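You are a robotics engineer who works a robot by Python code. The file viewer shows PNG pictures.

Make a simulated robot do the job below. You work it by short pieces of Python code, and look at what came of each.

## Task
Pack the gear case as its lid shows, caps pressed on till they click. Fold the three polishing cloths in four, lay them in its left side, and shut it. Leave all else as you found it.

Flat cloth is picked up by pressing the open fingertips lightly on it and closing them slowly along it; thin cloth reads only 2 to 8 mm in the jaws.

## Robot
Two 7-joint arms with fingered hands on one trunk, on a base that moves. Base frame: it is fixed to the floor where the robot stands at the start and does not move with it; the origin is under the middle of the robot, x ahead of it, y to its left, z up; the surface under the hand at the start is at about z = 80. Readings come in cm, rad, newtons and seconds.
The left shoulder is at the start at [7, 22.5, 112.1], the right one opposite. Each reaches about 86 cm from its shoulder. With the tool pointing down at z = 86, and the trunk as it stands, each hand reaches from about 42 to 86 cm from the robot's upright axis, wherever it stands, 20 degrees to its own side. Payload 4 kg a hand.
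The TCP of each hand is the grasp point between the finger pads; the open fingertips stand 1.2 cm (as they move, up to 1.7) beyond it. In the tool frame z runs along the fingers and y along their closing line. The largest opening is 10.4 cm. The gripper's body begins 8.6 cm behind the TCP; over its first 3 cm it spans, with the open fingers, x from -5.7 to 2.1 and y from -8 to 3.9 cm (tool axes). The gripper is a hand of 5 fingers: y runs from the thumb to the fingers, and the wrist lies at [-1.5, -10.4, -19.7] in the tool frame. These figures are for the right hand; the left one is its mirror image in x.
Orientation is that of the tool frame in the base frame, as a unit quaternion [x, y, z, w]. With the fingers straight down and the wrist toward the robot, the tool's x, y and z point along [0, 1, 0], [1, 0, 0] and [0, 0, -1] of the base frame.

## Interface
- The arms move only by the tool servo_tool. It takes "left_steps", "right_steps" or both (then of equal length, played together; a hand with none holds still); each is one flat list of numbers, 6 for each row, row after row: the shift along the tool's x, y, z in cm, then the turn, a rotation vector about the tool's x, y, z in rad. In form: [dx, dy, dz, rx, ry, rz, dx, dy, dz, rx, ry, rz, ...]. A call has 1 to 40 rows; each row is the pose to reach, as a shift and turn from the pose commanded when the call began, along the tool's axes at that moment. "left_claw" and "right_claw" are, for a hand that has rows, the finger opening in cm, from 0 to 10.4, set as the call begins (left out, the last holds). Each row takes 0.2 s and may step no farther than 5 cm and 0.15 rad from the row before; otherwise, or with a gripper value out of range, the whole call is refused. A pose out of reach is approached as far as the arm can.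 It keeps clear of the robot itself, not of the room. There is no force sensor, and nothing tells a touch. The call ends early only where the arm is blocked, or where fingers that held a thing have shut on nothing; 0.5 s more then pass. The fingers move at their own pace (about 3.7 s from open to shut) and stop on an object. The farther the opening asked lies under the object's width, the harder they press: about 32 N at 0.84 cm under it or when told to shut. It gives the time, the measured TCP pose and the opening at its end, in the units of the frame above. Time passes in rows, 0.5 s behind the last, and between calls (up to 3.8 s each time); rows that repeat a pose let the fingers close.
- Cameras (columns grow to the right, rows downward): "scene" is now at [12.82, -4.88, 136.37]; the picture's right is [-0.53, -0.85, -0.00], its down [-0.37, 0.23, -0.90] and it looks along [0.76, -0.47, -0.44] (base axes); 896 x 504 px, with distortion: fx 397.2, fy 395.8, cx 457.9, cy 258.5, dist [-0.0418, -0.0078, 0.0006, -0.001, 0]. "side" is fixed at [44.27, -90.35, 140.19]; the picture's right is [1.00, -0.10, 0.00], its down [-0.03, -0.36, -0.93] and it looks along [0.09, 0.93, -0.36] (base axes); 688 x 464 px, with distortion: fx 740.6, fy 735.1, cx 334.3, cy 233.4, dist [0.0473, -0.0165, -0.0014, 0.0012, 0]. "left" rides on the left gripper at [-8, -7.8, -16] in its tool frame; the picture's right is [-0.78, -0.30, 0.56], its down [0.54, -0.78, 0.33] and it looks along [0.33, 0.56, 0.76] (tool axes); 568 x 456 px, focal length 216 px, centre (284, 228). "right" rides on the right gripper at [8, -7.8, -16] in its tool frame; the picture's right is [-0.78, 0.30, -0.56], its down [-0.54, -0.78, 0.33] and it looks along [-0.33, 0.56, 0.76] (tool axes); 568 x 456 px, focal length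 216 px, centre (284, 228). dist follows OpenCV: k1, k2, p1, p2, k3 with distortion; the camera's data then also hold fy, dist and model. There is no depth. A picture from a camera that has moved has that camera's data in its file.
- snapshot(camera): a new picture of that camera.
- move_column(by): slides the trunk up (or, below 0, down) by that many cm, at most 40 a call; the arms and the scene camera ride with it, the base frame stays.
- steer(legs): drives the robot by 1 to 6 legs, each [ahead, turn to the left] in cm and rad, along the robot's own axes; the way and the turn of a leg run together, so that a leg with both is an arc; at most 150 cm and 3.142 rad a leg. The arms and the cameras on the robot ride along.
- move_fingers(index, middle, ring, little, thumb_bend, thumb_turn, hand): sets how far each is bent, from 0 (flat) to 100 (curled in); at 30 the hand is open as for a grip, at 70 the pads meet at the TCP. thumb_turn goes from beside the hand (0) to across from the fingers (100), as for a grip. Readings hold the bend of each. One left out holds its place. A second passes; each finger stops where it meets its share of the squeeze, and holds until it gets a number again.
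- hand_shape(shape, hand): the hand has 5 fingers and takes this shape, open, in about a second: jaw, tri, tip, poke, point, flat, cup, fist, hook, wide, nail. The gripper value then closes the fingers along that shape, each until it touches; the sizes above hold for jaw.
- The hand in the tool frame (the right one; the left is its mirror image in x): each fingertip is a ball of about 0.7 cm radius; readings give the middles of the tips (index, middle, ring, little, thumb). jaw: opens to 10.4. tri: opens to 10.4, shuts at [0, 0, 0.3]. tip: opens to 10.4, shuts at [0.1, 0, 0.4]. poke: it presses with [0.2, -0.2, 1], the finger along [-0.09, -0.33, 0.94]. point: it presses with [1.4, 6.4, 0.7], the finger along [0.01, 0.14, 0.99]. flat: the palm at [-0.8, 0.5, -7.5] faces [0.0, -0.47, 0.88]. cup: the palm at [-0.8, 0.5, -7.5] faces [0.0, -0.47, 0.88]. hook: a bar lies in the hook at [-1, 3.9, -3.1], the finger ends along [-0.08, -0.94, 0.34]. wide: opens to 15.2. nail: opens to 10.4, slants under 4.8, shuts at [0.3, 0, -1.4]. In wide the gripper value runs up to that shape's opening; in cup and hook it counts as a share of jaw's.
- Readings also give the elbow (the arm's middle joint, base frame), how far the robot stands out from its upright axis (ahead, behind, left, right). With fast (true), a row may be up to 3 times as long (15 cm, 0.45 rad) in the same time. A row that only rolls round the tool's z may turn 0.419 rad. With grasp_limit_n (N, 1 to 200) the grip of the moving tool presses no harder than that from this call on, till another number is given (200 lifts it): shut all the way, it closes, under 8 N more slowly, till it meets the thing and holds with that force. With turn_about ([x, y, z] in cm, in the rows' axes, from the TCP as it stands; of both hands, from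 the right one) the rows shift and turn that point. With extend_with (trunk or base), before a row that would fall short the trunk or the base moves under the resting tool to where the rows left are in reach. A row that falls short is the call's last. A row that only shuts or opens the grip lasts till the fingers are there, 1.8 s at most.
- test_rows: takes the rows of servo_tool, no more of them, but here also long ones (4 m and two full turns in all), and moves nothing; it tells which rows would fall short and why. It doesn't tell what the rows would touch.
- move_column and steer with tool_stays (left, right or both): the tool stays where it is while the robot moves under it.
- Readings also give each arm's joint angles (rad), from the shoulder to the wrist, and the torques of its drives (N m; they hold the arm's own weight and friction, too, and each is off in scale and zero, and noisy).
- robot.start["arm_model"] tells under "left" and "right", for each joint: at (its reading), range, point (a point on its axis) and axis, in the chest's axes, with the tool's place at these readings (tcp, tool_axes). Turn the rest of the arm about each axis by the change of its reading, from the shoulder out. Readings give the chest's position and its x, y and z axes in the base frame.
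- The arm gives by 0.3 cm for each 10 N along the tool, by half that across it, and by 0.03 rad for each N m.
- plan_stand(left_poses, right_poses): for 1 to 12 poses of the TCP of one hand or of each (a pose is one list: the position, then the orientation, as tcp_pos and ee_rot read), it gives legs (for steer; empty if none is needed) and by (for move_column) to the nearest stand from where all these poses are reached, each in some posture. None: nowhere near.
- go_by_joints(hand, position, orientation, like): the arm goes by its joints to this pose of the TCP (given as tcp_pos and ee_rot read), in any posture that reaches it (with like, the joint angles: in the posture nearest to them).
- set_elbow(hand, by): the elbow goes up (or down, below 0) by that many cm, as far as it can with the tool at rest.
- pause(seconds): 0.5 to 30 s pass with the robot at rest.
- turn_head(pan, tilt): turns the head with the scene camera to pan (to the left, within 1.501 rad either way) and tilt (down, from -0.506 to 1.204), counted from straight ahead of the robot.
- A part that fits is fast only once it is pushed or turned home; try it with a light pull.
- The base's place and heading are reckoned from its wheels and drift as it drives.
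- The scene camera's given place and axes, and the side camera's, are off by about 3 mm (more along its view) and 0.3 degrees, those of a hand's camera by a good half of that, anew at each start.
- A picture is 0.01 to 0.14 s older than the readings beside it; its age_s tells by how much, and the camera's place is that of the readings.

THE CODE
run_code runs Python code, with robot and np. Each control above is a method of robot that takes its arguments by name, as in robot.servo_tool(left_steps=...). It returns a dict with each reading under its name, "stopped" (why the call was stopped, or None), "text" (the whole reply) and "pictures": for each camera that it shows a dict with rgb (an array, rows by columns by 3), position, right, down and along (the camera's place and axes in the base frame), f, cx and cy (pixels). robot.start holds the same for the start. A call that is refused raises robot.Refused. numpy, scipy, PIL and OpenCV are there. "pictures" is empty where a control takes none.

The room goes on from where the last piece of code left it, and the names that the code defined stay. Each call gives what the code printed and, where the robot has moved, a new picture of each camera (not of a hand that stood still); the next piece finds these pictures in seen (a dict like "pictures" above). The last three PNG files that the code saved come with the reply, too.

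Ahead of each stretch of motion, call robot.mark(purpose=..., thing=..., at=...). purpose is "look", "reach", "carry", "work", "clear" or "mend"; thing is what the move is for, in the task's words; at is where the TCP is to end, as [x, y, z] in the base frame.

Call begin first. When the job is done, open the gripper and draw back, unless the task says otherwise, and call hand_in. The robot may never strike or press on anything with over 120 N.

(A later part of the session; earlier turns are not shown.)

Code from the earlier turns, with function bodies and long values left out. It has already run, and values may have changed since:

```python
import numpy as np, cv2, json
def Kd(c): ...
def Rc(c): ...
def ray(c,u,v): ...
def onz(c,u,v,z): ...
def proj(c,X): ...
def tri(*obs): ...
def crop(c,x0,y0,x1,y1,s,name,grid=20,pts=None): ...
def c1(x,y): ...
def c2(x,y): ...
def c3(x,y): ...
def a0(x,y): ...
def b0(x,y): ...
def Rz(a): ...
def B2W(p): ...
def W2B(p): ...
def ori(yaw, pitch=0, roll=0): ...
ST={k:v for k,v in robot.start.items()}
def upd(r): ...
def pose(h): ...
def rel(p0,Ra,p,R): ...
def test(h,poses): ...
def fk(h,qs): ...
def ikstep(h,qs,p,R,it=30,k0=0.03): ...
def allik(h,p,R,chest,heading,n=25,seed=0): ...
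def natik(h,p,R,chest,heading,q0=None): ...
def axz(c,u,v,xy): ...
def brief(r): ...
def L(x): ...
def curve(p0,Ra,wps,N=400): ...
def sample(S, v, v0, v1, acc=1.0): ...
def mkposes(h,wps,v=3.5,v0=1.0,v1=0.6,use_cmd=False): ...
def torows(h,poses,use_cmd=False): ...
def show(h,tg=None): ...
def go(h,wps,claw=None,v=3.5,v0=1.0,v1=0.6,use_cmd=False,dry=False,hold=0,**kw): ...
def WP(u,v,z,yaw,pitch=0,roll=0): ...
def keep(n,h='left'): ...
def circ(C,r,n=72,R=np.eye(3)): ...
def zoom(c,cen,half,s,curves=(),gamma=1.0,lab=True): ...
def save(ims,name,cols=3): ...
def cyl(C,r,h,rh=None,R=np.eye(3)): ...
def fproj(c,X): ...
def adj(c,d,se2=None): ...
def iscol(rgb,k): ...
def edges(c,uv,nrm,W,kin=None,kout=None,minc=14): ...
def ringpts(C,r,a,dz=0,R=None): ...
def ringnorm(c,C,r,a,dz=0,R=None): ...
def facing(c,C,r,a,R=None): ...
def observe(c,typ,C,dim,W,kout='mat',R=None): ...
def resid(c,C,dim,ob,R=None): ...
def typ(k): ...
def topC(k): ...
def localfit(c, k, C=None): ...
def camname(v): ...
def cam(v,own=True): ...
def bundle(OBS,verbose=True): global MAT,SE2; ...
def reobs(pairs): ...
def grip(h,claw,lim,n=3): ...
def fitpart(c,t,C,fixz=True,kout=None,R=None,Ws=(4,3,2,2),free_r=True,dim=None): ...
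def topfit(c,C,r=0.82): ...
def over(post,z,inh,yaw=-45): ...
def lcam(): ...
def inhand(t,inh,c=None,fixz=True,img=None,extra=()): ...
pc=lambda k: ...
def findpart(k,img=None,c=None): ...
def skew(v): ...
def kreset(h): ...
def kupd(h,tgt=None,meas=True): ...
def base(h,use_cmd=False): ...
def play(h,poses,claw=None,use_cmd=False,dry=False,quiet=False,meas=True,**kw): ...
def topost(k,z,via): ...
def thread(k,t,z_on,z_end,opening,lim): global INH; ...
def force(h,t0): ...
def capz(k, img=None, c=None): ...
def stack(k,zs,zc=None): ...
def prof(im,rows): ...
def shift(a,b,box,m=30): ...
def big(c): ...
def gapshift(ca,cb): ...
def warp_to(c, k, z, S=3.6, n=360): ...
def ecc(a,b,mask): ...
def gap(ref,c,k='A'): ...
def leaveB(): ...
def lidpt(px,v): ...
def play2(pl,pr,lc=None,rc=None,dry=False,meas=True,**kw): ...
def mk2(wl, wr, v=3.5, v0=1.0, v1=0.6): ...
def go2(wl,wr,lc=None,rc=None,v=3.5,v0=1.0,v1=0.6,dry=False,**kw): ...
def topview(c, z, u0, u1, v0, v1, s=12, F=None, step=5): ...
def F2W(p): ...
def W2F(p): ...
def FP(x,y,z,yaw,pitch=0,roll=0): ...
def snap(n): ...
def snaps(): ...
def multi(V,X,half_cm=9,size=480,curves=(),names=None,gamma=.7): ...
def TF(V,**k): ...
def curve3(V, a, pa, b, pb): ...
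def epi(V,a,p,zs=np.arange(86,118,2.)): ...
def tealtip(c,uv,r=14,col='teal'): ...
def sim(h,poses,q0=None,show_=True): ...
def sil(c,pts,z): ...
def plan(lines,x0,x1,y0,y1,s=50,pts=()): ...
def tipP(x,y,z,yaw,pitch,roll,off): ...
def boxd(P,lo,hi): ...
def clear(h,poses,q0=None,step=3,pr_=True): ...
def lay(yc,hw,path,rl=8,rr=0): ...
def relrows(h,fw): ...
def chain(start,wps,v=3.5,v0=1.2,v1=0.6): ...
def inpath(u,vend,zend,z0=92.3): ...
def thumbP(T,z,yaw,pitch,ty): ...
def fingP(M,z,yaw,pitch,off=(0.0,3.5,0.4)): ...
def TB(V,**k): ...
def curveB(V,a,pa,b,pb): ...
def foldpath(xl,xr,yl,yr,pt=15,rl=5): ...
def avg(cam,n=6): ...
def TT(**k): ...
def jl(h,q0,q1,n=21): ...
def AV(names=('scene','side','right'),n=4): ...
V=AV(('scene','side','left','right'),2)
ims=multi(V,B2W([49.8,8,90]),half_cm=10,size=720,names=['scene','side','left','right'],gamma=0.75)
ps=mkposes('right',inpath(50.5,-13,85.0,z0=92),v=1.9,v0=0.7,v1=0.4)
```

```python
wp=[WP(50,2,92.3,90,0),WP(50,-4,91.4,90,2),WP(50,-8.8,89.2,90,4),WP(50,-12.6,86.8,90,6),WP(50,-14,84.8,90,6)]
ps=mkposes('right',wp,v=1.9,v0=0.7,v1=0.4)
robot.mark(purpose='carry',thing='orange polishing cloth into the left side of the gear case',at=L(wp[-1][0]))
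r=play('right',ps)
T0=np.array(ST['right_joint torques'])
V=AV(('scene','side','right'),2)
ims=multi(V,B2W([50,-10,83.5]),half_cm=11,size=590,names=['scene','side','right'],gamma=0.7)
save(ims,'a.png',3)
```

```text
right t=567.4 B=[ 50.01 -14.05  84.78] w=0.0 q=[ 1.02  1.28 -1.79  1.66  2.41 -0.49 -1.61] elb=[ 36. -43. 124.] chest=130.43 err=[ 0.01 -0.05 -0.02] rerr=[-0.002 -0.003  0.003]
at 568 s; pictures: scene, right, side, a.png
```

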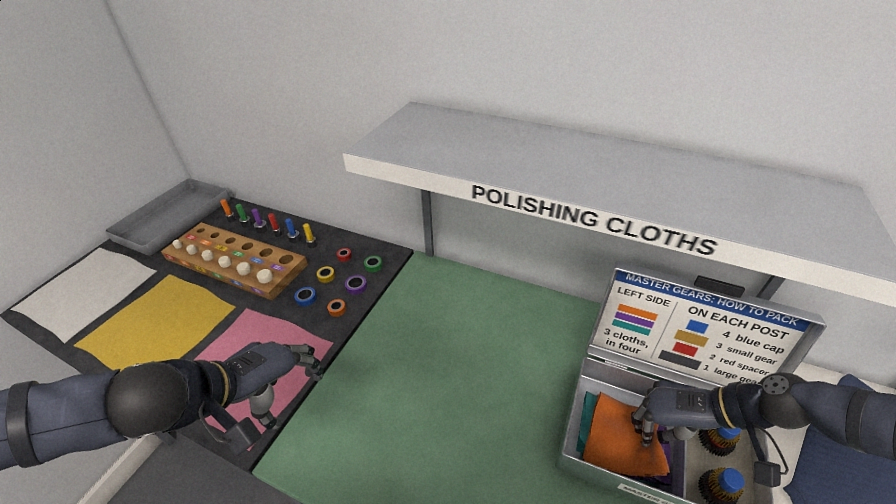

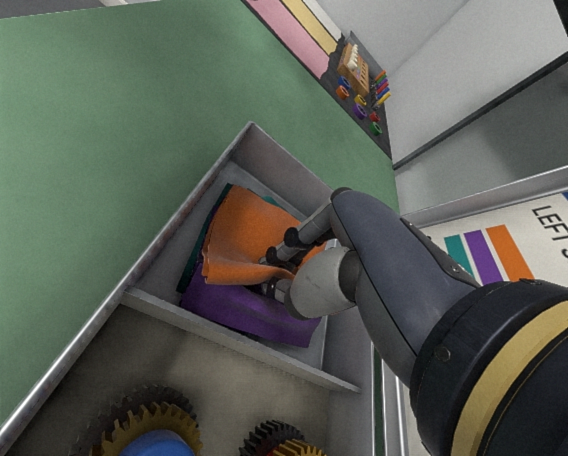

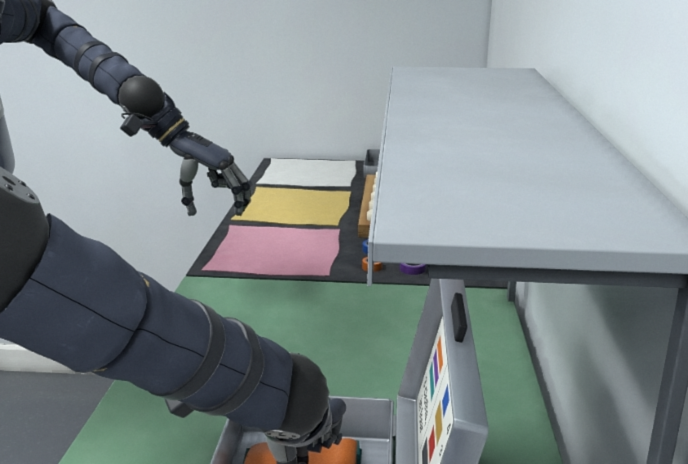

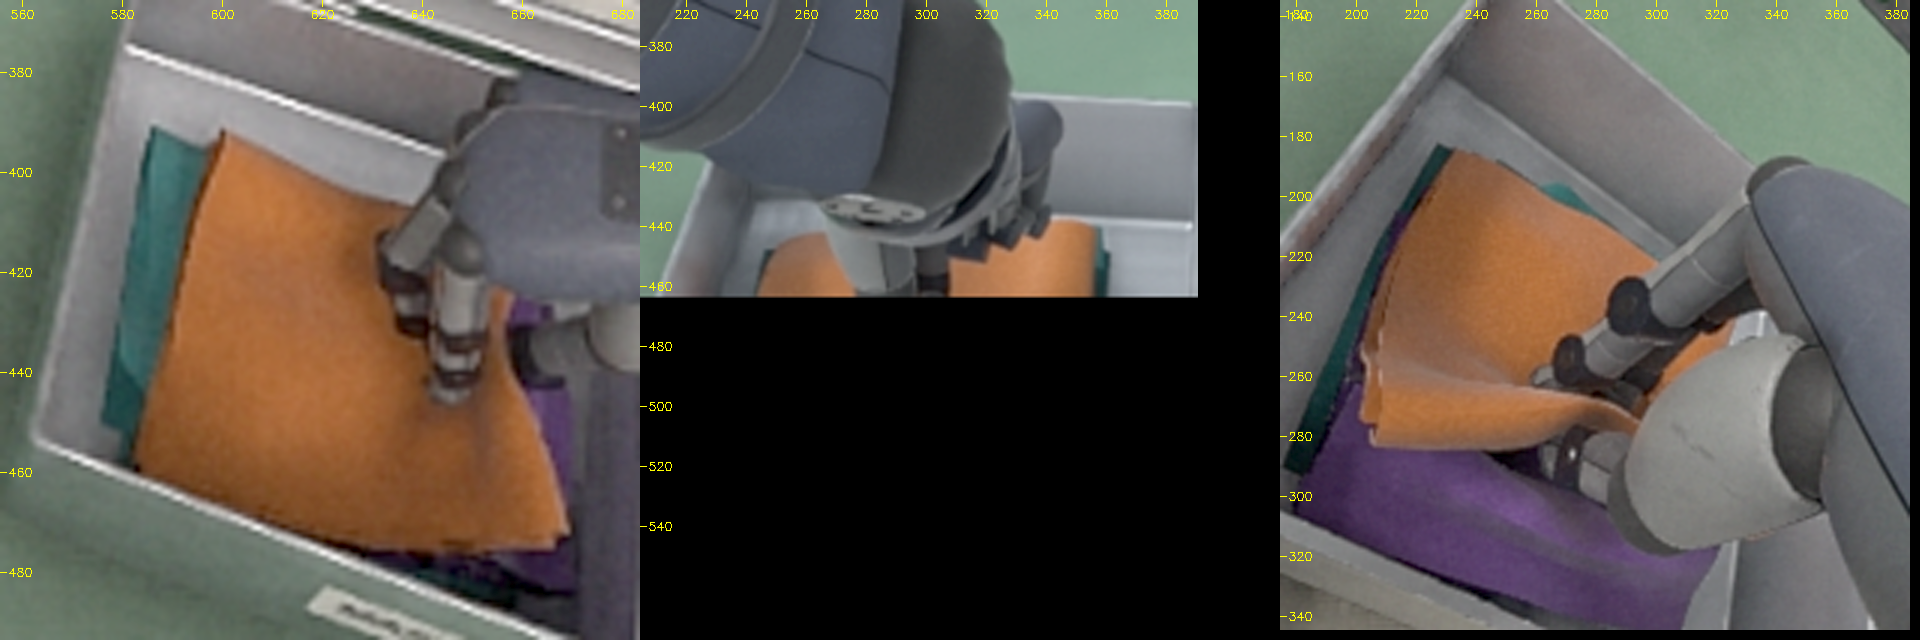

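```python
ps=[WP(50,-14,z,90,6) for z in (84.85,84.95,85.1,85.25,85.4,85.55,85.7,85.9,86.1,86.4,86.9)]
ps+=chain(ps[-1],[WP(49.6,-14,90,86,6),WP(48,-14.5,95,72,10,6)],v=2.4,v0=0.9,v1=0.7)
clear('right',ps,step=4)
robot.mark(purpose='clear',thing='orange polishing cloth',at=L(ps[-1][0]))
r=play('right',ps,6.0)
V=AV(('scene','side','right'),2)
ims=multi(V,B2W([50,-10,83.5]),half_cm=11,size=590,names=['scene','side','right'],gamma=0.7)
save(ims,'a.png',3)
```

```text
0 [ 40.6 -32.4  84.8] [ 0.99  1.28 -1.75  1.66  2.4  -0.5  -1.59] e 0.0 elbB [ 35. -43. 124.] shelf 10.0 lid 6.2
4 [ 40.6 -32.4  85.4] [ 0.91  1.3  -1.64  1.68  2.33 -0.52 -1.53] e 0.0 elbB [ 35. -44. 124.] shelf 10.0 lid 6.3
8 [ 40.6 -32.4  86.1] [ 0.85  1.31 -1.55  1.69  2.27 -0.54 -1.48] e 0.0 elbB [ 34. -44. 124.] shelf 9.7 lid 6.5
12 [ 40.2 -32.3  89.9] [ 0.86  1.4  -1.5   1.82  2.15 -0.52 -1.28] e 0.0 elbB [ 33. -46. 126.] shelf 8.1 lid 7.8
16 [ 38.7 -32.1  94.7] [ 0.84  1.54 -1.45  1.97  2.23 -0.43 -1.11] e 0.0 elbB [ 30. -48. 129.] shelf 8.0 lid 9.6
17 [ 38.5 -32.1  95. ] [ 0.83  1.56 -1.45  1.99  2.24 -0.42 -1.11] e 0.0 elbB [ 29. -48. 129.] shelf 8.2 lid 9.9
right min clearance [7.5 6.2]
right t=572.4 B=[ 47.96 -14.48  95.04] w=6.15 q=[ 1.16  1.56 -1.78  1.99  2.24 -0.42 -1.11] elb=[ 29. -48. 129.] chest=130.43 err=[-0.04  0.02  0.04] rerr=[-0.002  0.     0.003]
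at 572 s; pictures: scene, right, side, a.png
```

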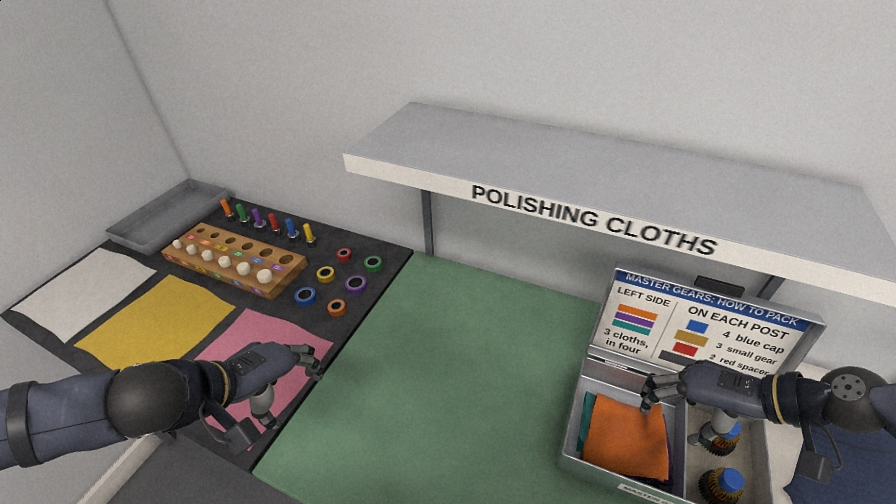

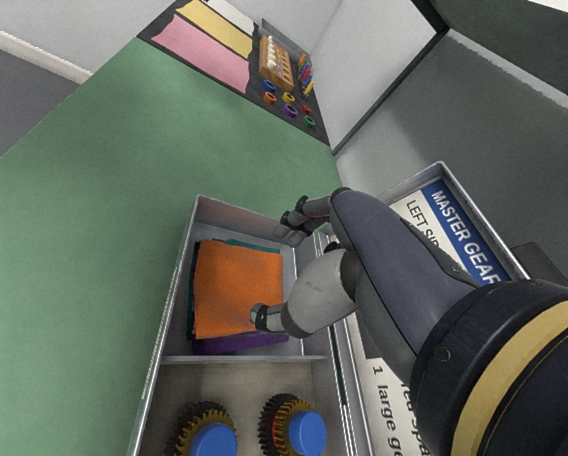

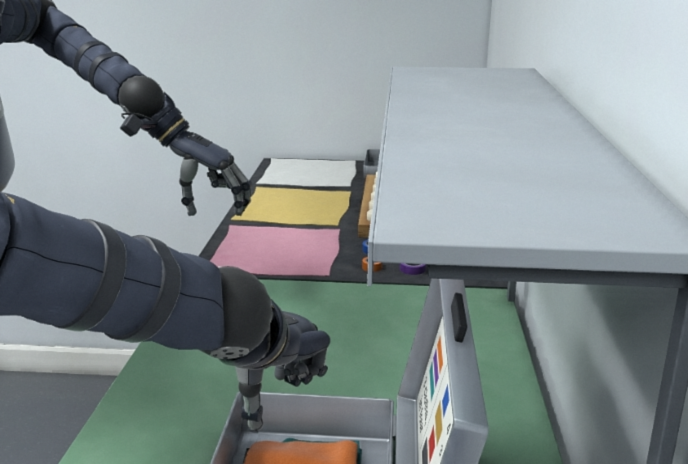

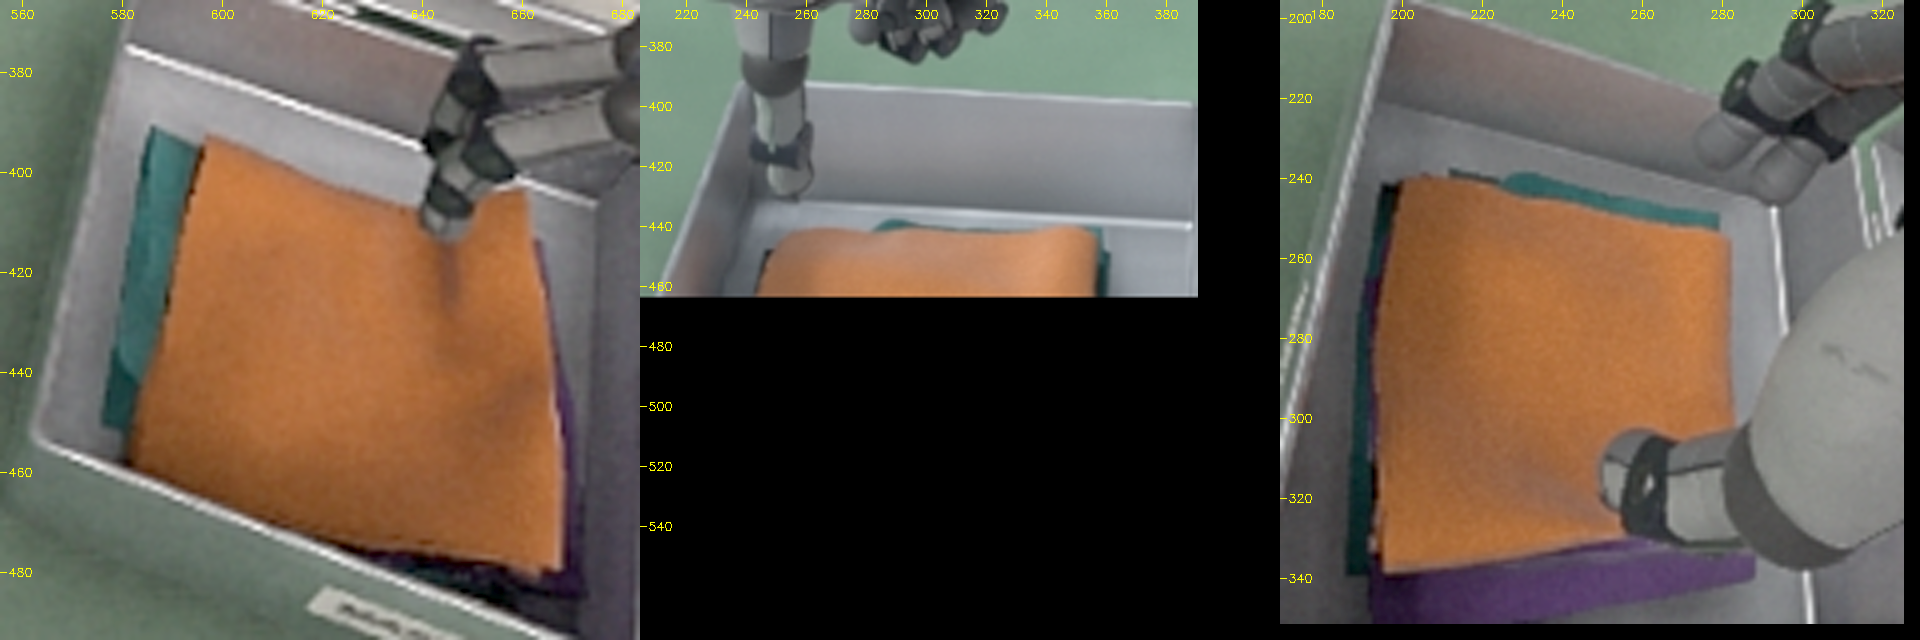

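```python
TB(V,scene=(581.5,458),right=(201,240.5))
TB(V,scene=(597,392.5),right=(281.5,254),side=(354,441))
TB(V,scene=(667.5,479),right=(195.5,338.5))
for z in (84,85,86): print(W2B(onz(V['scene'],660.5,403,z)).round(1))
V=AV(('scene','side','right','left'),4)
a=zoom(V['scene'],(720,285),36,10,gamma=0.6);b=zoom(V['side'],(455,312),45,8,gamma=0.6);c=zoom(V['right'],(525,262),40,9,gamma=0.6)
save([a,b],'a.png',2);save([c,zoom(V['side'],(440,400),64,6,gamma=0.7)],'b.png',2)
```

```text
B [43.54 -4.96 81.41] [0.21, 0.21]
B [56.27 -5.15 82.8 ] [0.08, 0.14, 0.09]
B [ 44.38 -18.26  83.73] [0.11, 0.11]
[ 57.7 -16.3  84. ]
[ 57.1 -16.   85. ]
[ 56.4 -15.7  86. ]
at 572 s; pictures: a.png, b.png
```

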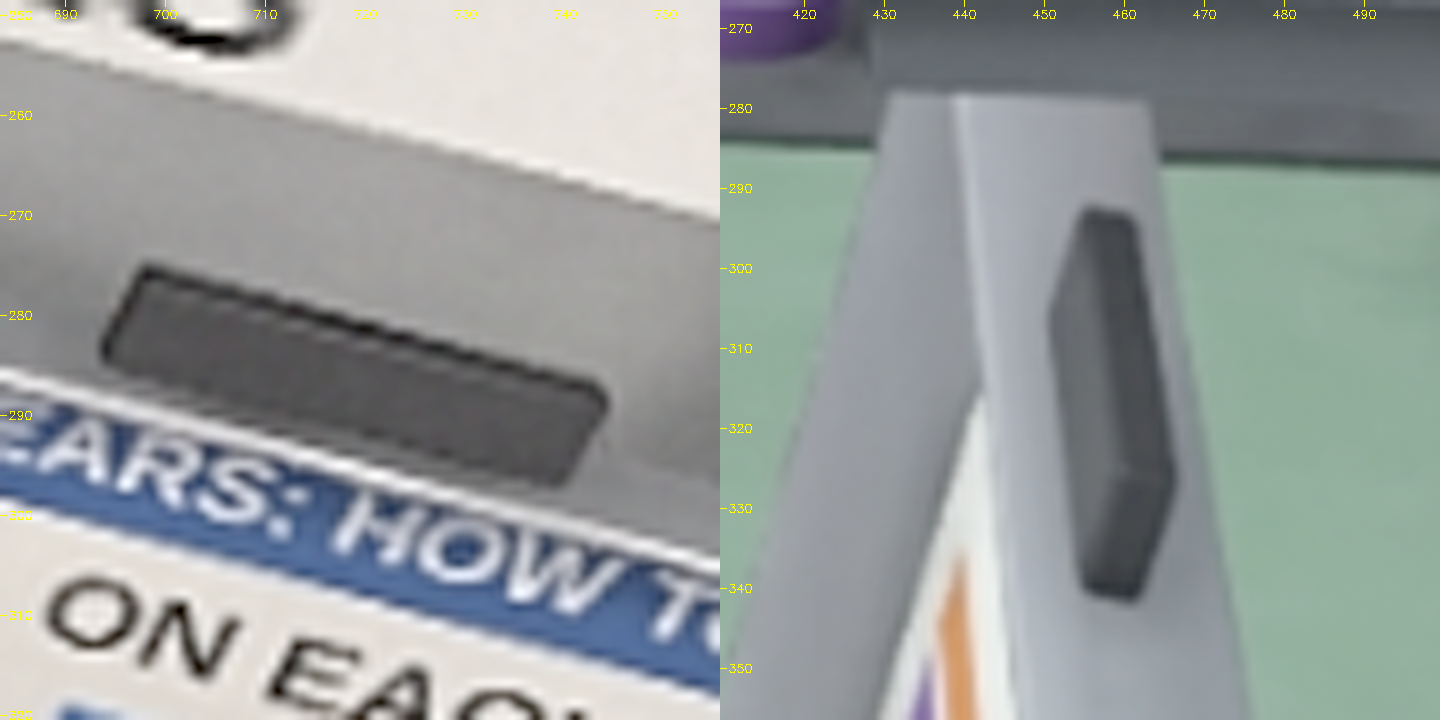

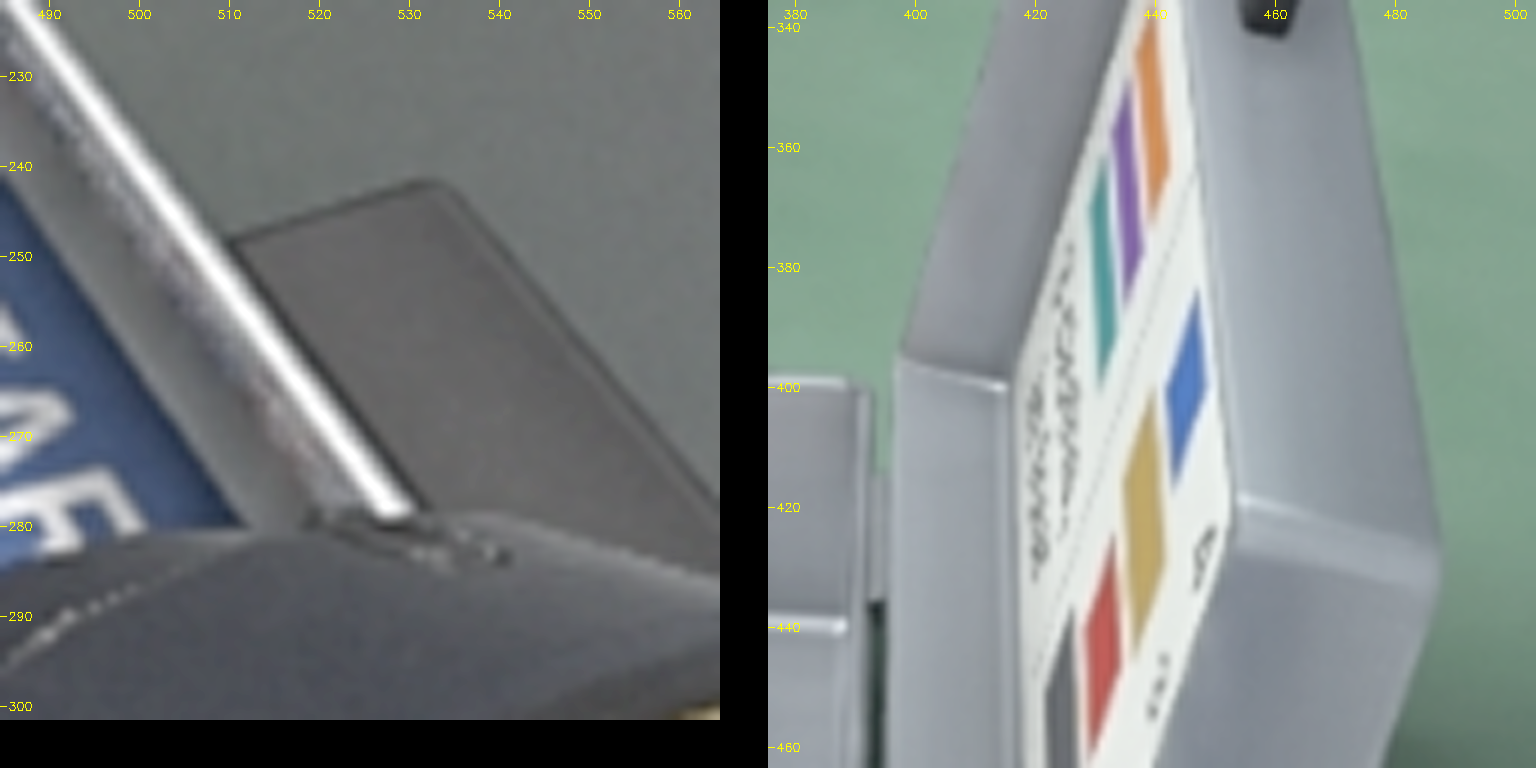

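```python
print('tab');A1=TB(V,scene=(698.5,276),side=(455,292.5),right=(532,241.5));A2=TB(V,scene=(744,288.5),side=(460,325))
A3=TB(V,scene=(693.5,284),side=(450.5,306));A4=TB(V,scene=(739,297),side=(455,340))
def onv(c,px,v):
    o,w=ray(c,*px);ob=W2B(o);wb=W2B(o+w)-ob;return ob+wb*(v-ob[1])/wb[1]
vr=W2B(A2)[1]
print('tab back',onv(V['side'],(466.5,325.5),vr).round(2),onv(V['side'],(462,341.8),vr).round(2))
ims=[zoom(V['scene'],(617,272),16,14,gamma=0.7),zoom(V['scene'],(820,316),16,14,gamma=0.7),zoom(V['scene'],(586,352),16,14,gamma=0.7),zoom(V['scene'],(765,405),16,14,gamma=0.7),zoom(V['right'],(441,164),16,14,gamma=0.7),zoom(V['side'],(395,400),16,14,gamma=0.7)]
save(ims,'a.png',3)
```

```text
tab
B [ 66.63 -13.74 107.88] [0.01, 0.08, 0.07]
B [ 66.64 -20.51 107.77] [0.02, 0.02]
B [ 66.32 -13.6  106.24] [0.05, 0.05]
B [ 66.28 -20.46 106.16] [0.03, 0.03]
tab back [ 67.23 -20.51 107.77] [ 66.93 -20.51 106.05]
at 572 s; pictures: a.png
```

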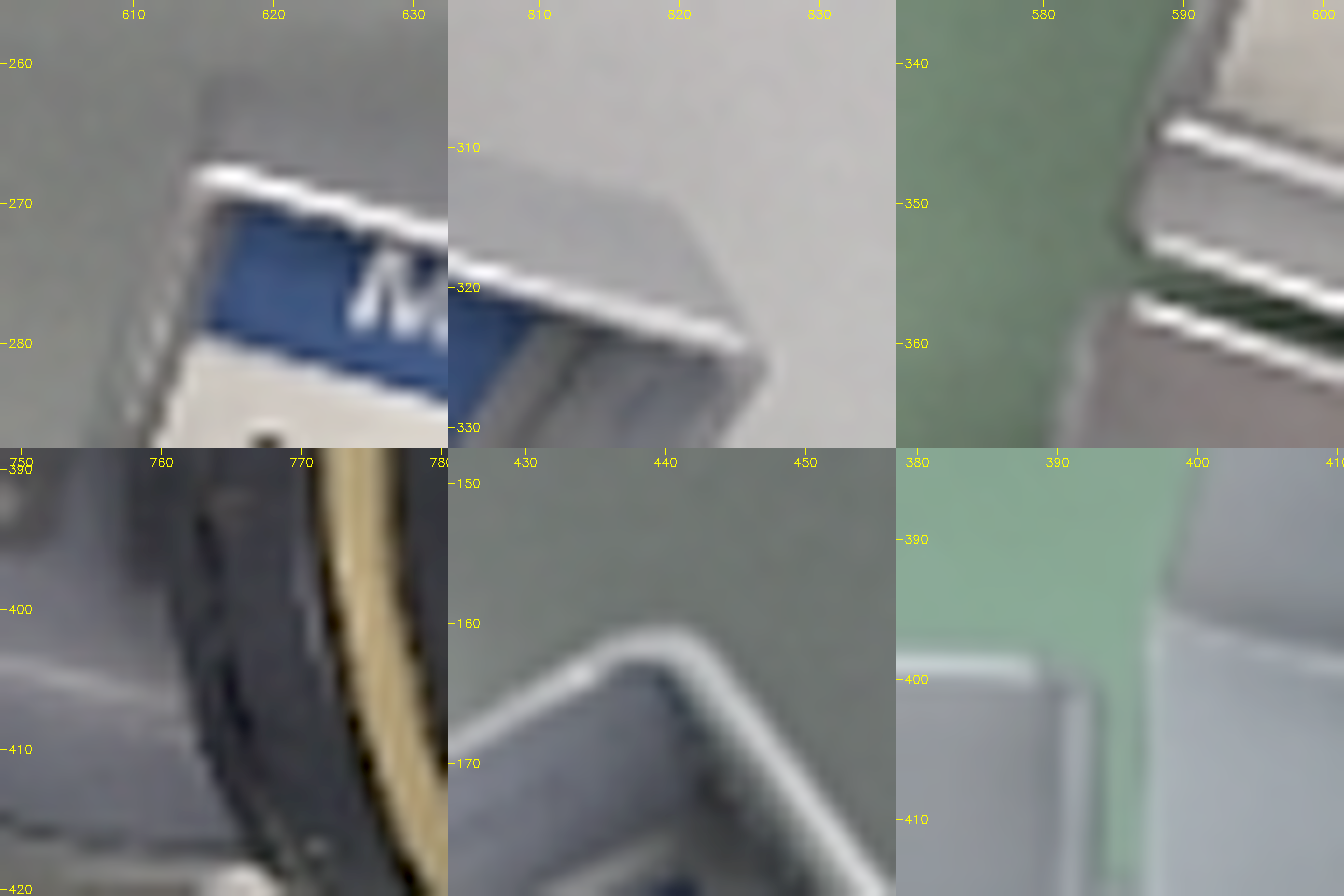

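```python
print('rim TL');R1=TB(V,scene=(614.5,267.5),side=(438.5,278.3),right=(441,160.5))
print('rim TR');R2=TB(V,scene=(826,325),side=(452.5,419))
print('outer TR');R3=TB(V,scene=(819.5,314),side=(487.5,429))
print('lid bottom L');R4=TB(V,scene=(585.5,353.5),side=(397,396))
print('case back top L');R5=TB(V,scene=(583.5,356.5),side=(393,399.5))
print('case front top L');R6=TB(V,scene=(563,453.5),side=(240,391.5),right=(197,195))
```

```text
rim TL
B [ 65.85  -1.52 105.29] [0.47, 1.48, 1.12]
rim TR
B [ 65.24 -32.85 106.2 ] [0.08, 0.08]
outer TR
B [ 67.97 -32.87 105.55] [0.01, 0.01]
lid bottom L
B [61.34 -1.29 86.88] [0.15, 0.15]
case back top L
B [60.9  -1.12 86.26] [0.09, 0.09]
case front top L
B [41.17 -1.23 86.38] [0.07, 0.24, 0.21]
at 572 s; pictures: none, as the robot has not moved
```

```python
ims=[zoom(V['side'],(410,265),50,7,gamma=0.7),zoom(V['scene'],(780,270),50,7,gamma=0.7)]
save(ims,'a.png',2)
print('label right end',onv(V['side'],(369,284),-33.7).round(1),onv(V['side'],(372,284),-33.7).round(1),onv(V['side'],(369,244),-33.7).round(1))
for v in (-32,-30,-28,-26,-24): print(v,onv(V['side'],(428,279),v).round(1),onv(V['side'],(688,288),v).round(1),onv(V['side'],(655,464),v).round(1))
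def onu(c,px,u):
    o,w=ray(c,*px);ob=W2B(o);wb=W2B(o+w)-ob;return ob+wb*(u-ob[0])/wb[0]
for u in (80,83,86): print(u,onu(V['scene'],(775,280),u).round(1),onu(V['scene'],(429,230),u).round(1))
print('label bottom',[onu(V['scene'],px,58.5).round(1) for px in ((690,254),(780,276),(860,296))])
```

```text
label right end [ 58.8 -33.7 117.8] [ 59.  -33.7 117.8] [ 58.7 -33.7 120.9]
-32 [ 63.  -32.  117.6] [ 80.8 -32.  117.7] [ 80.9 -32.  102.6]
-30 [ 63.1 -30.  116.7] [ 81.7 -30.  116.7] [ 81.7 -30.  101.1]
-28 [ 63.2 -28.  115.7] [ 82.5 -28.  115.8] [ 82.5 -28.   99.6]
-26 [ 63.3 -26.  114.8] [ 83.3 -26.  114.9] [ 83.4 -26.   98. ]
-24 [ 63.4 -24.  113.9] [ 84.2 -24.  114. ] [ 84.2 -24.   96.5]
80 [ 80.  -30.4 100.7] [80.  40.8 90.3]
83 [ 83.  -32.   98.4] [83.  42.4 87.5]
86 [ 86.  -33.6  96.1] [86.  44.  84.8]
label bottom [array([ 58.5,  -8.7, 117.7]), array([ 58.5, -19.4, 117.8]), array([ 58.5, -28.7, 117.9])]
at 572 s; pictures: a.png
```

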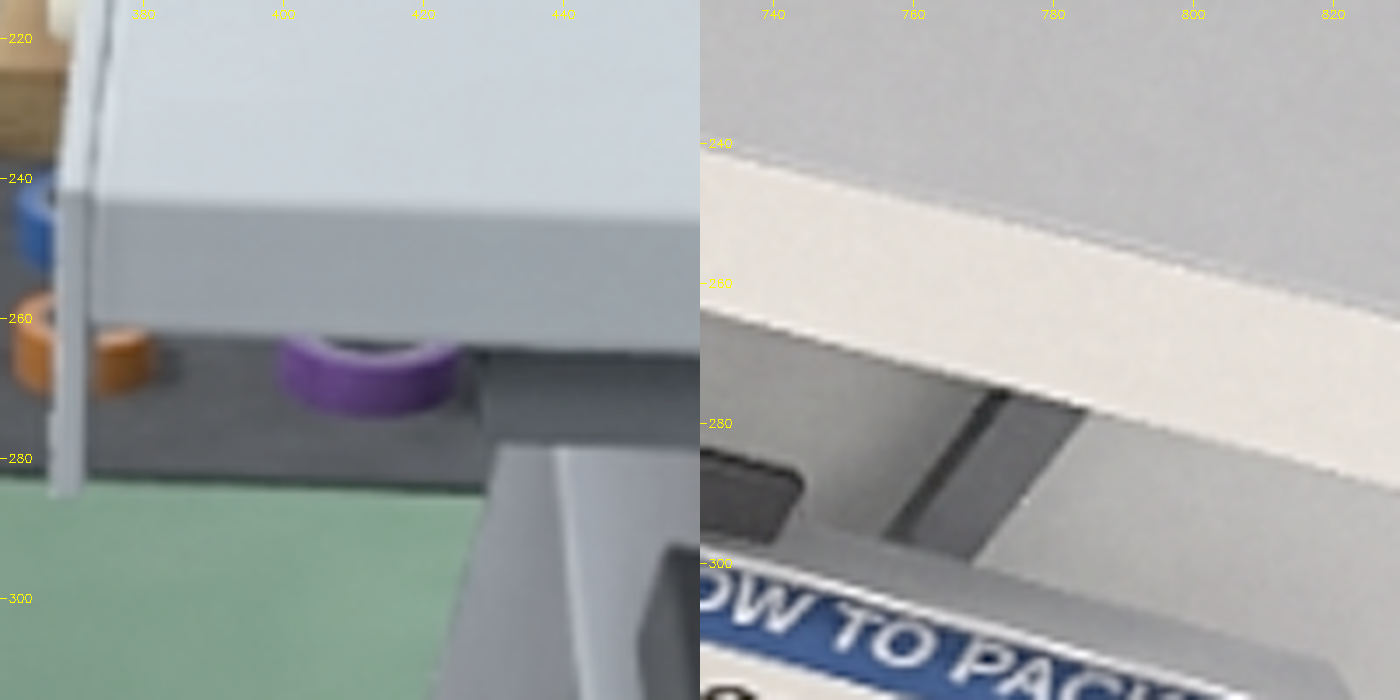

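```python
p,R=pose('left')
G=np.array([p+R@np.array([0,y,z]) for y in range(-12,10,2) for z in range(-20,4,2)])
Gm=np.array([p+R@np.array([0,0,0])])
im=zoom(V['side'],(195,160),64,12,curves=[G],gamma=0.8)
x0,y0=195-64,160-64
for y,z in ((0,0),(4,-8),(4,-10),(0,-14),(-4,-16)):
    a,b=proj(V['side'],np.array([p+R@np.array([0,y,z])]))[0];cv2.putText(im,f'{y},{z}',(int((a-x0+.5)*12)+4,int((b-y0+.5)*12)-4),0,0.55,(255,0,0),2)
save([im],'a.png',1)
```

```text
at 572 s; pictures: a.png
```

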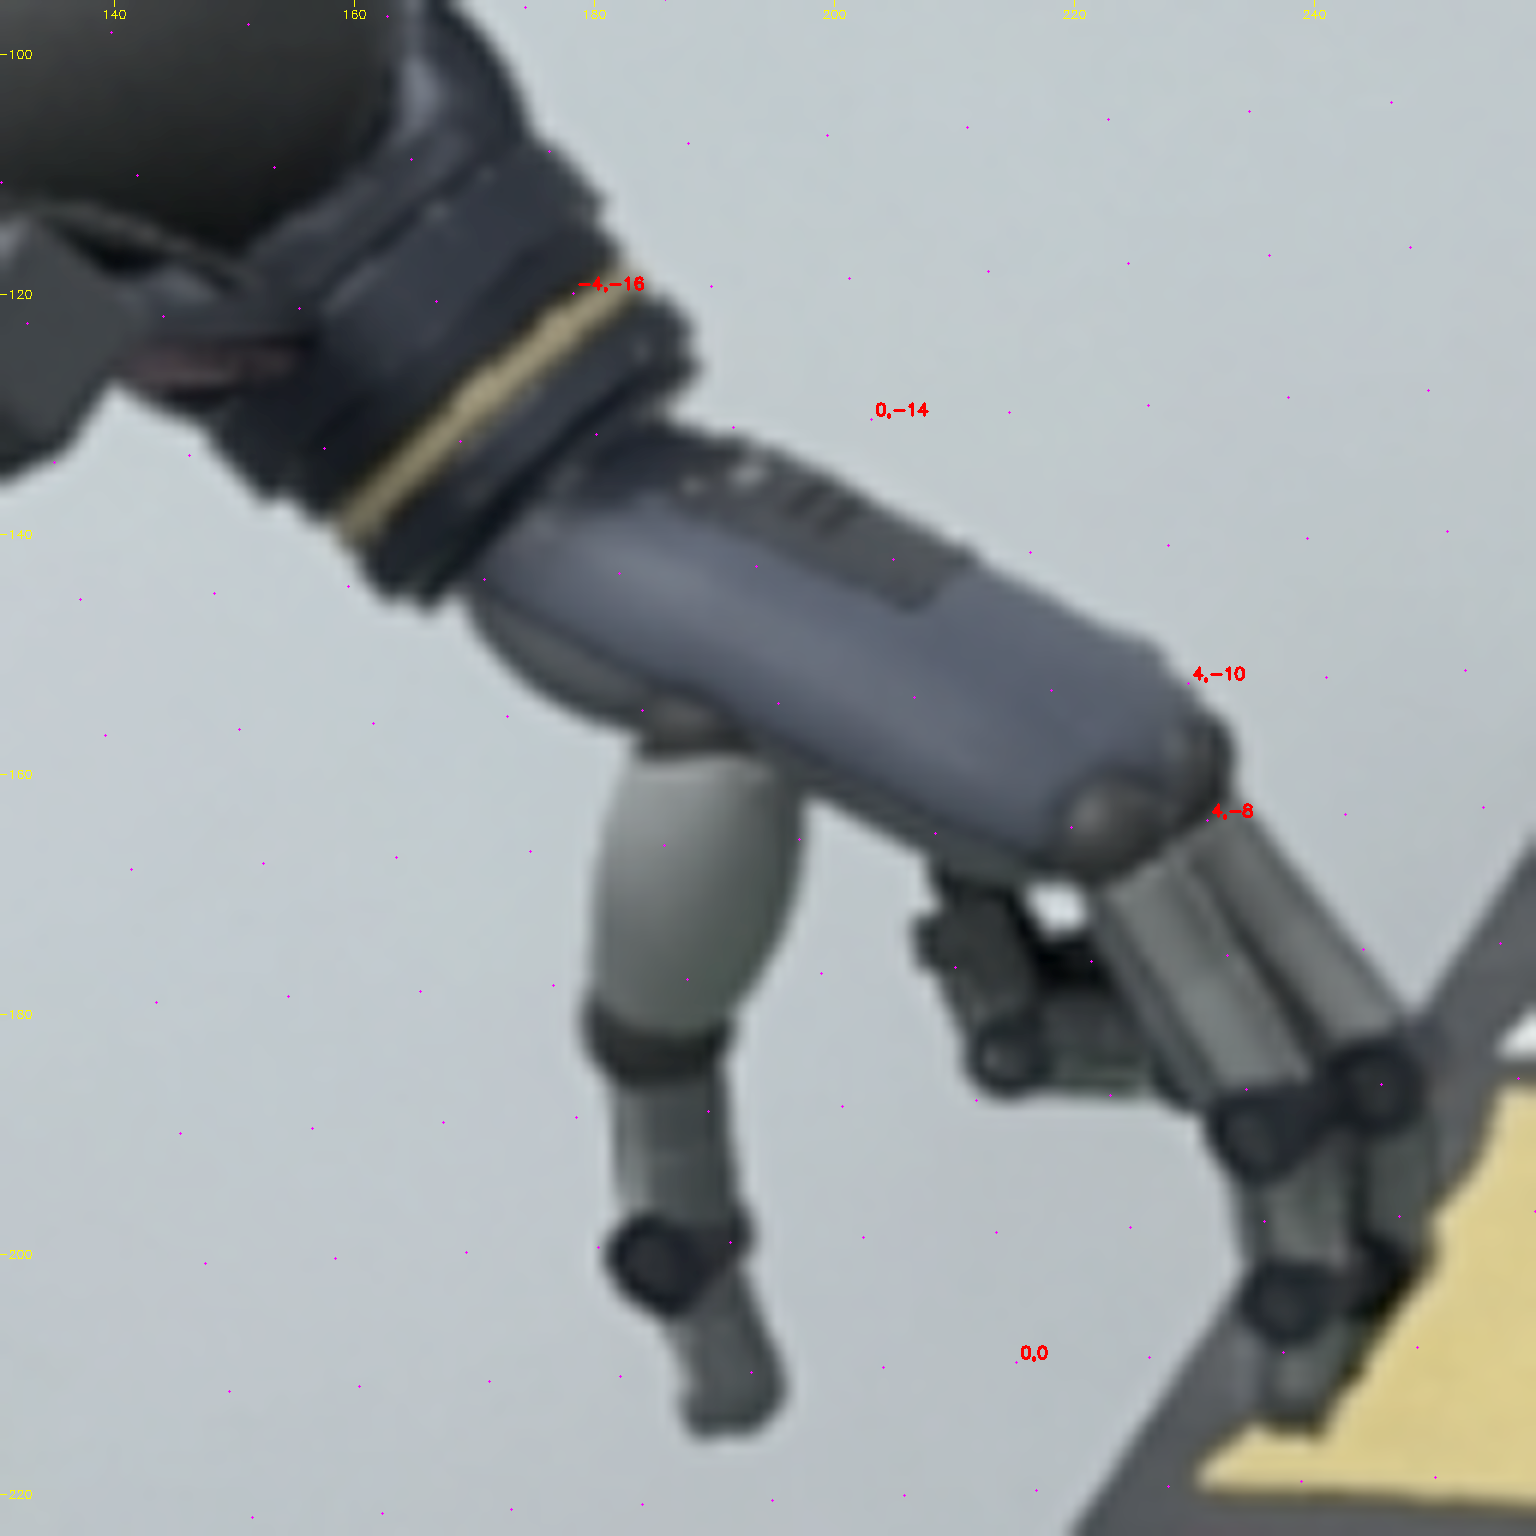

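```python
HU,HZ,VT=61.25,86.5,-17.05
def lidpt(th,a,b):
    t=np.radians(th);return np.array([HU-a*np.cos(t)+b*np.sin(t),VT,HZ+a*np.sin(t)+b*np.cos(t)])
def tolid(th,P):
    t=np.radians(th);du,dz=P[...,0]-HU,P[...,2]-HZ;return -du*np.cos(t)+dz*np.sin(t),du*np.sin(t)+dz*np.cos(t)
def Fp(th,a,b,pt,w,roll=0,yaw=0):
    R=ori(yaw,pt,roll);return (B2W(lidpt(th,a,b))-R@np.array([0,w/2+0.7,0.42]),R)
def Tp(th,a,b,pt,w,roll=0,yaw=0):
    R=ori(yaw,pt,roll);return (B2W(lidpt(th,a,b))-R@np.array([0,-w/2-0.75,0.35]),R)
def cloud(w):
    c=[(x,y,z) for x in(-5.7,-2,2) for y,z in((3.9,-9),(0.5,-11),(-2.5,-12.7),(-3.3,-14.6))]+[(x,w/2+3.4,-3.2) for x in(-1,1.3)]+[(8+dx,-7.8+dy,-16+dz) for dx in(-2,2) for dy in(-2,2) for dz in(-2,2)]
    return np.array(c,float)
def labelclr(ps,w):
    o=[]
    for p,R in ps:
        P=np.array([W2B(p+R@c) for c in cloud(w)]);o.append(min(boxd(P,np.array([58.4,-34,117.8]),np.array([59.1,44,121.2])).min(),(117.8-P[(P[:,0]>55)&(P[:,0]<62),2].max()) if ((P[:,0]>55)&(P[:,0]<62)).any() else 9))
    return np.round(o,1)
wA=[WP(50,-16,102,36,30,3),fingP((59.5,VT),109.4,4,47,(0,2.95,.42)),Fp(101.4,23.25,1.0,47,4.5),Fp(101.4,22.8,2.75,47,4.5),Fp(101.4,21.3,2.75,47,4.5)]
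pA=mkposes('right',wA[:2],v=3.4,v0=1.0,v1=1.4);pA+=chain(pA[-1],wA[2:],v=1.2,v0=1.2,v1=0.5)
print(len(pA),labelclr(pA,4.5));qA=clear('right',pA,step=4)
def arc(ths,w):
    o=[]
    for th in ths:
        pt=np.interp(-th,[-101.4,-92,-84,-77,-70,-62,-45,-25,0],[47,43,37,29,23,24,32,42,51]);rl=np.interp(-th,[-62,0],[0,28])
        s=np.clip((73-th)/11,0,1);s=s*s*(3-2*s)
        a=Fp(th,21.35,2.38,pt,w,rl);b=Tp(th,21.55,0.25,pt,w,rl);o.append((a[0]*(1-s)+b[0]*s,a[1]))
    return o
th1=[100.5,98.5,96,93,90,87,84,81,78.5,76,73.5,71,68.5,66,64,62.7,62]
pB=arc(th1,3.3);print(labelclr(pB,3.3));qB=clear('right',pB,qA,step=4)
for th,(p,R) in zip(th1,pB): print(th,'T',np.round(tolid(th,W2B(p+R@np.array([0,-2.4,.35]))),1),'F',np.round(tolid(th,W2B(p+R@np.array([0,2.35,.42]))),1))
th2=list(np.arange(60,3,-4.5))+[3.5,2,1,0,-1.5]
pC=arc(th2,3.3);qC=sim('right',pC,qB)
print(W2B(pC[-1][0]+pC[-1][1]@np.array([-1.5,-10.4,-19.7])).round(1))
```

```text
25 [9.  9.  9.  9.  9.  9.  8.8 8.3 7.9 7.4 6.8 5.8 5.  4.4 4.  3.8 1.3 1.3
 1.4 1.4 1.5 1.7 3.3 4.2 3.8]
0 [ 38.5 -32.2  95.5] [ 1.14  1.59 -1.77  2.02  2.26 -0.37 -1.11] e 0.0 elbB [ 29. -48. 129.] shelf 8.9 lid 10.2
4 [ 38.9 -33.3  99.3] [ 1.37  1.76 -2.04  2.21  2.47  0.01 -1.25] e 0.0 elbB [ 23. -50. 130.] shelf 10.2 lid 11.9
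8 [ 40.4 -34.8 103.2] [ 1.42  1.81 -2.17  2.38  2.36  0.53 -1.1 ] e 0.0 elbB [ 22. -51. 130.] shelf 8.2 lid 13.1
12 [ 44.4 -37.3 106.6] [ 1.3   1.59 -2.09  2.42  2.48  1.18 -1.11] e 0.0 elbB [ 28. -48. 129.] shelf 4.8 lid 11.6
16 [ 48.1 -39.  107.5] [ 1.23  1.46 -1.94  2.34  2.58  1.34 -1.13] e 0.0 elbB [ 32. -46. 128.] shelf 1.7 lid 8.7
20 [ 52.1 -40.6 107.3] [ 1.18  1.39 -1.81  2.21  2.67  1.3  -1.14] e 0.0 elbB [ 34. -45. 127.] shelf 0.3 lid 5.1
24 [ 53.9 -41.4 105. ] [ 1.09  1.33 -1.74  2.1   2.65  1.27 -1.11] e 0.0 elbB [ 35. -44. 126.] shelf 2.6 lid 2.1
right min clearance [0.3 2.1]
[3.1 2.9 2.5 2.2 1.9 1.6 1.4 1.1 1.  1.  3.8 4.2 4.3 4.4 4.7 5.  5.2]
0 [ 53.7 -41.3 105.6] [ 1.09  1.35 -1.72  2.13  2.67  1.27 -1.13] e 0.0 elbB [ 35. -44. 126.] shelf 1.9 lid 2.7
4 [ 50.  -39.8 106.6] [ 1.05  1.43 -1.66  2.29  2.78  1.29 -1.22] e 0.0 elbB [ 33. -46. 127.] shelf 0.7 lid 6.3
8 [ 45.9 -38.  107.1] [ 1.07  1.51 -1.58  2.45  2.86  1.3  -1.36] e 4.0 elbB [ 31. -47. 129.] shelf 1.6 lid 9.6
12 [ 43.2 -36.9 107.1] [ 1.08  1.56 -1.51  2.51  2.86  1.35 -1.45] e 8.7 elbB [ 30. -48. 129.] shelf 3.0 lid 11.5
16 [ 42.5 -36.6 106.9] [ 1.04  1.56 -1.51  2.51  2.86  1.36 -1.42] e 7.8 elbB [ 30. -48. 129.] shelf 3.9 lid 12.1
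right min clearance [0.7 2.7]
100.5 T [17.4 -0.3] F [21.3  2.4]
98.5 T [17.5 -0.5] F [21.4  2.4]
96 T [17.7 -0.7] F [21.3  2.4]
93 T [18.  -0.9] F [21.4  2.4]
90 T [18.3 -1.2] F [21.3  2.4]
87 T [18.6 -1.5] F [21.3  2.4]
84 T [19.  -1.7] F [21.4  2.4]
81 T [19.4 -2. ] F [21.4  2.4]
78.5 T [19.9 -2.1] F [21.4  2.4]
76 T [20.3 -2.2] F [21.4  2.4]
73.5 T [20.6 -2.3] F [21.3  2.4]
71 T [21.1 -2.1] F [21.4  2.6]
68.5 T [21.4 -1.4] F [21.4  3.3]
66 T [21.5 -0.5] F [21.4  4.2]
64 T [21.6  0. ] F [21.3  4.8]
62.7 T [21.6  0.2] F [21.2  5. ]
62 T [21.6  0.2] F [21.1  5. ]
0 [ 1.01  1.57 -1.53  2.51  2.86  1.34 -1.38] 6.5 elb [  8. -56. 130.] wr [ 26. -32. 120.]
3 [ 0.79  1.6  -1.69  2.51  2.63  1.33 -1.07] 3.6 elb [  7. -56. 130.] wr [ 20. -33. 114.]
6 [ 0.58  1.51 -1.82  2.48  2.17  1.44 -0.83] 0.0 elb [  8. -55. 127.] wr [ 14. -31. 109.]
9 [ 0.4   1.38 -1.85  2.28  1.88  1.55 -0.65] 0.0 elb [  9. -55. 123.] wr [ 11. -32. 102.]
12 [ 0.27  1.24 -1.81  2.02  1.7   1.6  -0.48] 0.0 elb [  9. -53. 118.] wr [  9. -33.  94.]
15 [ 0.19  1.19 -1.73  1.91  1.64  1.6  -0.41] 0.0 elb [  9. -52. 117.] wr [  9. -34.  92.]
17 [ 0.15  1.17 -1.68  1.86  1.62  1.59 -0.39] 0.0 elb [  8. -52. 116.] wr [  9. -34.  91.]
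[ 21.5 -27.8  90.7]
at 572 s; pictures: none, as the robot has not moved
```

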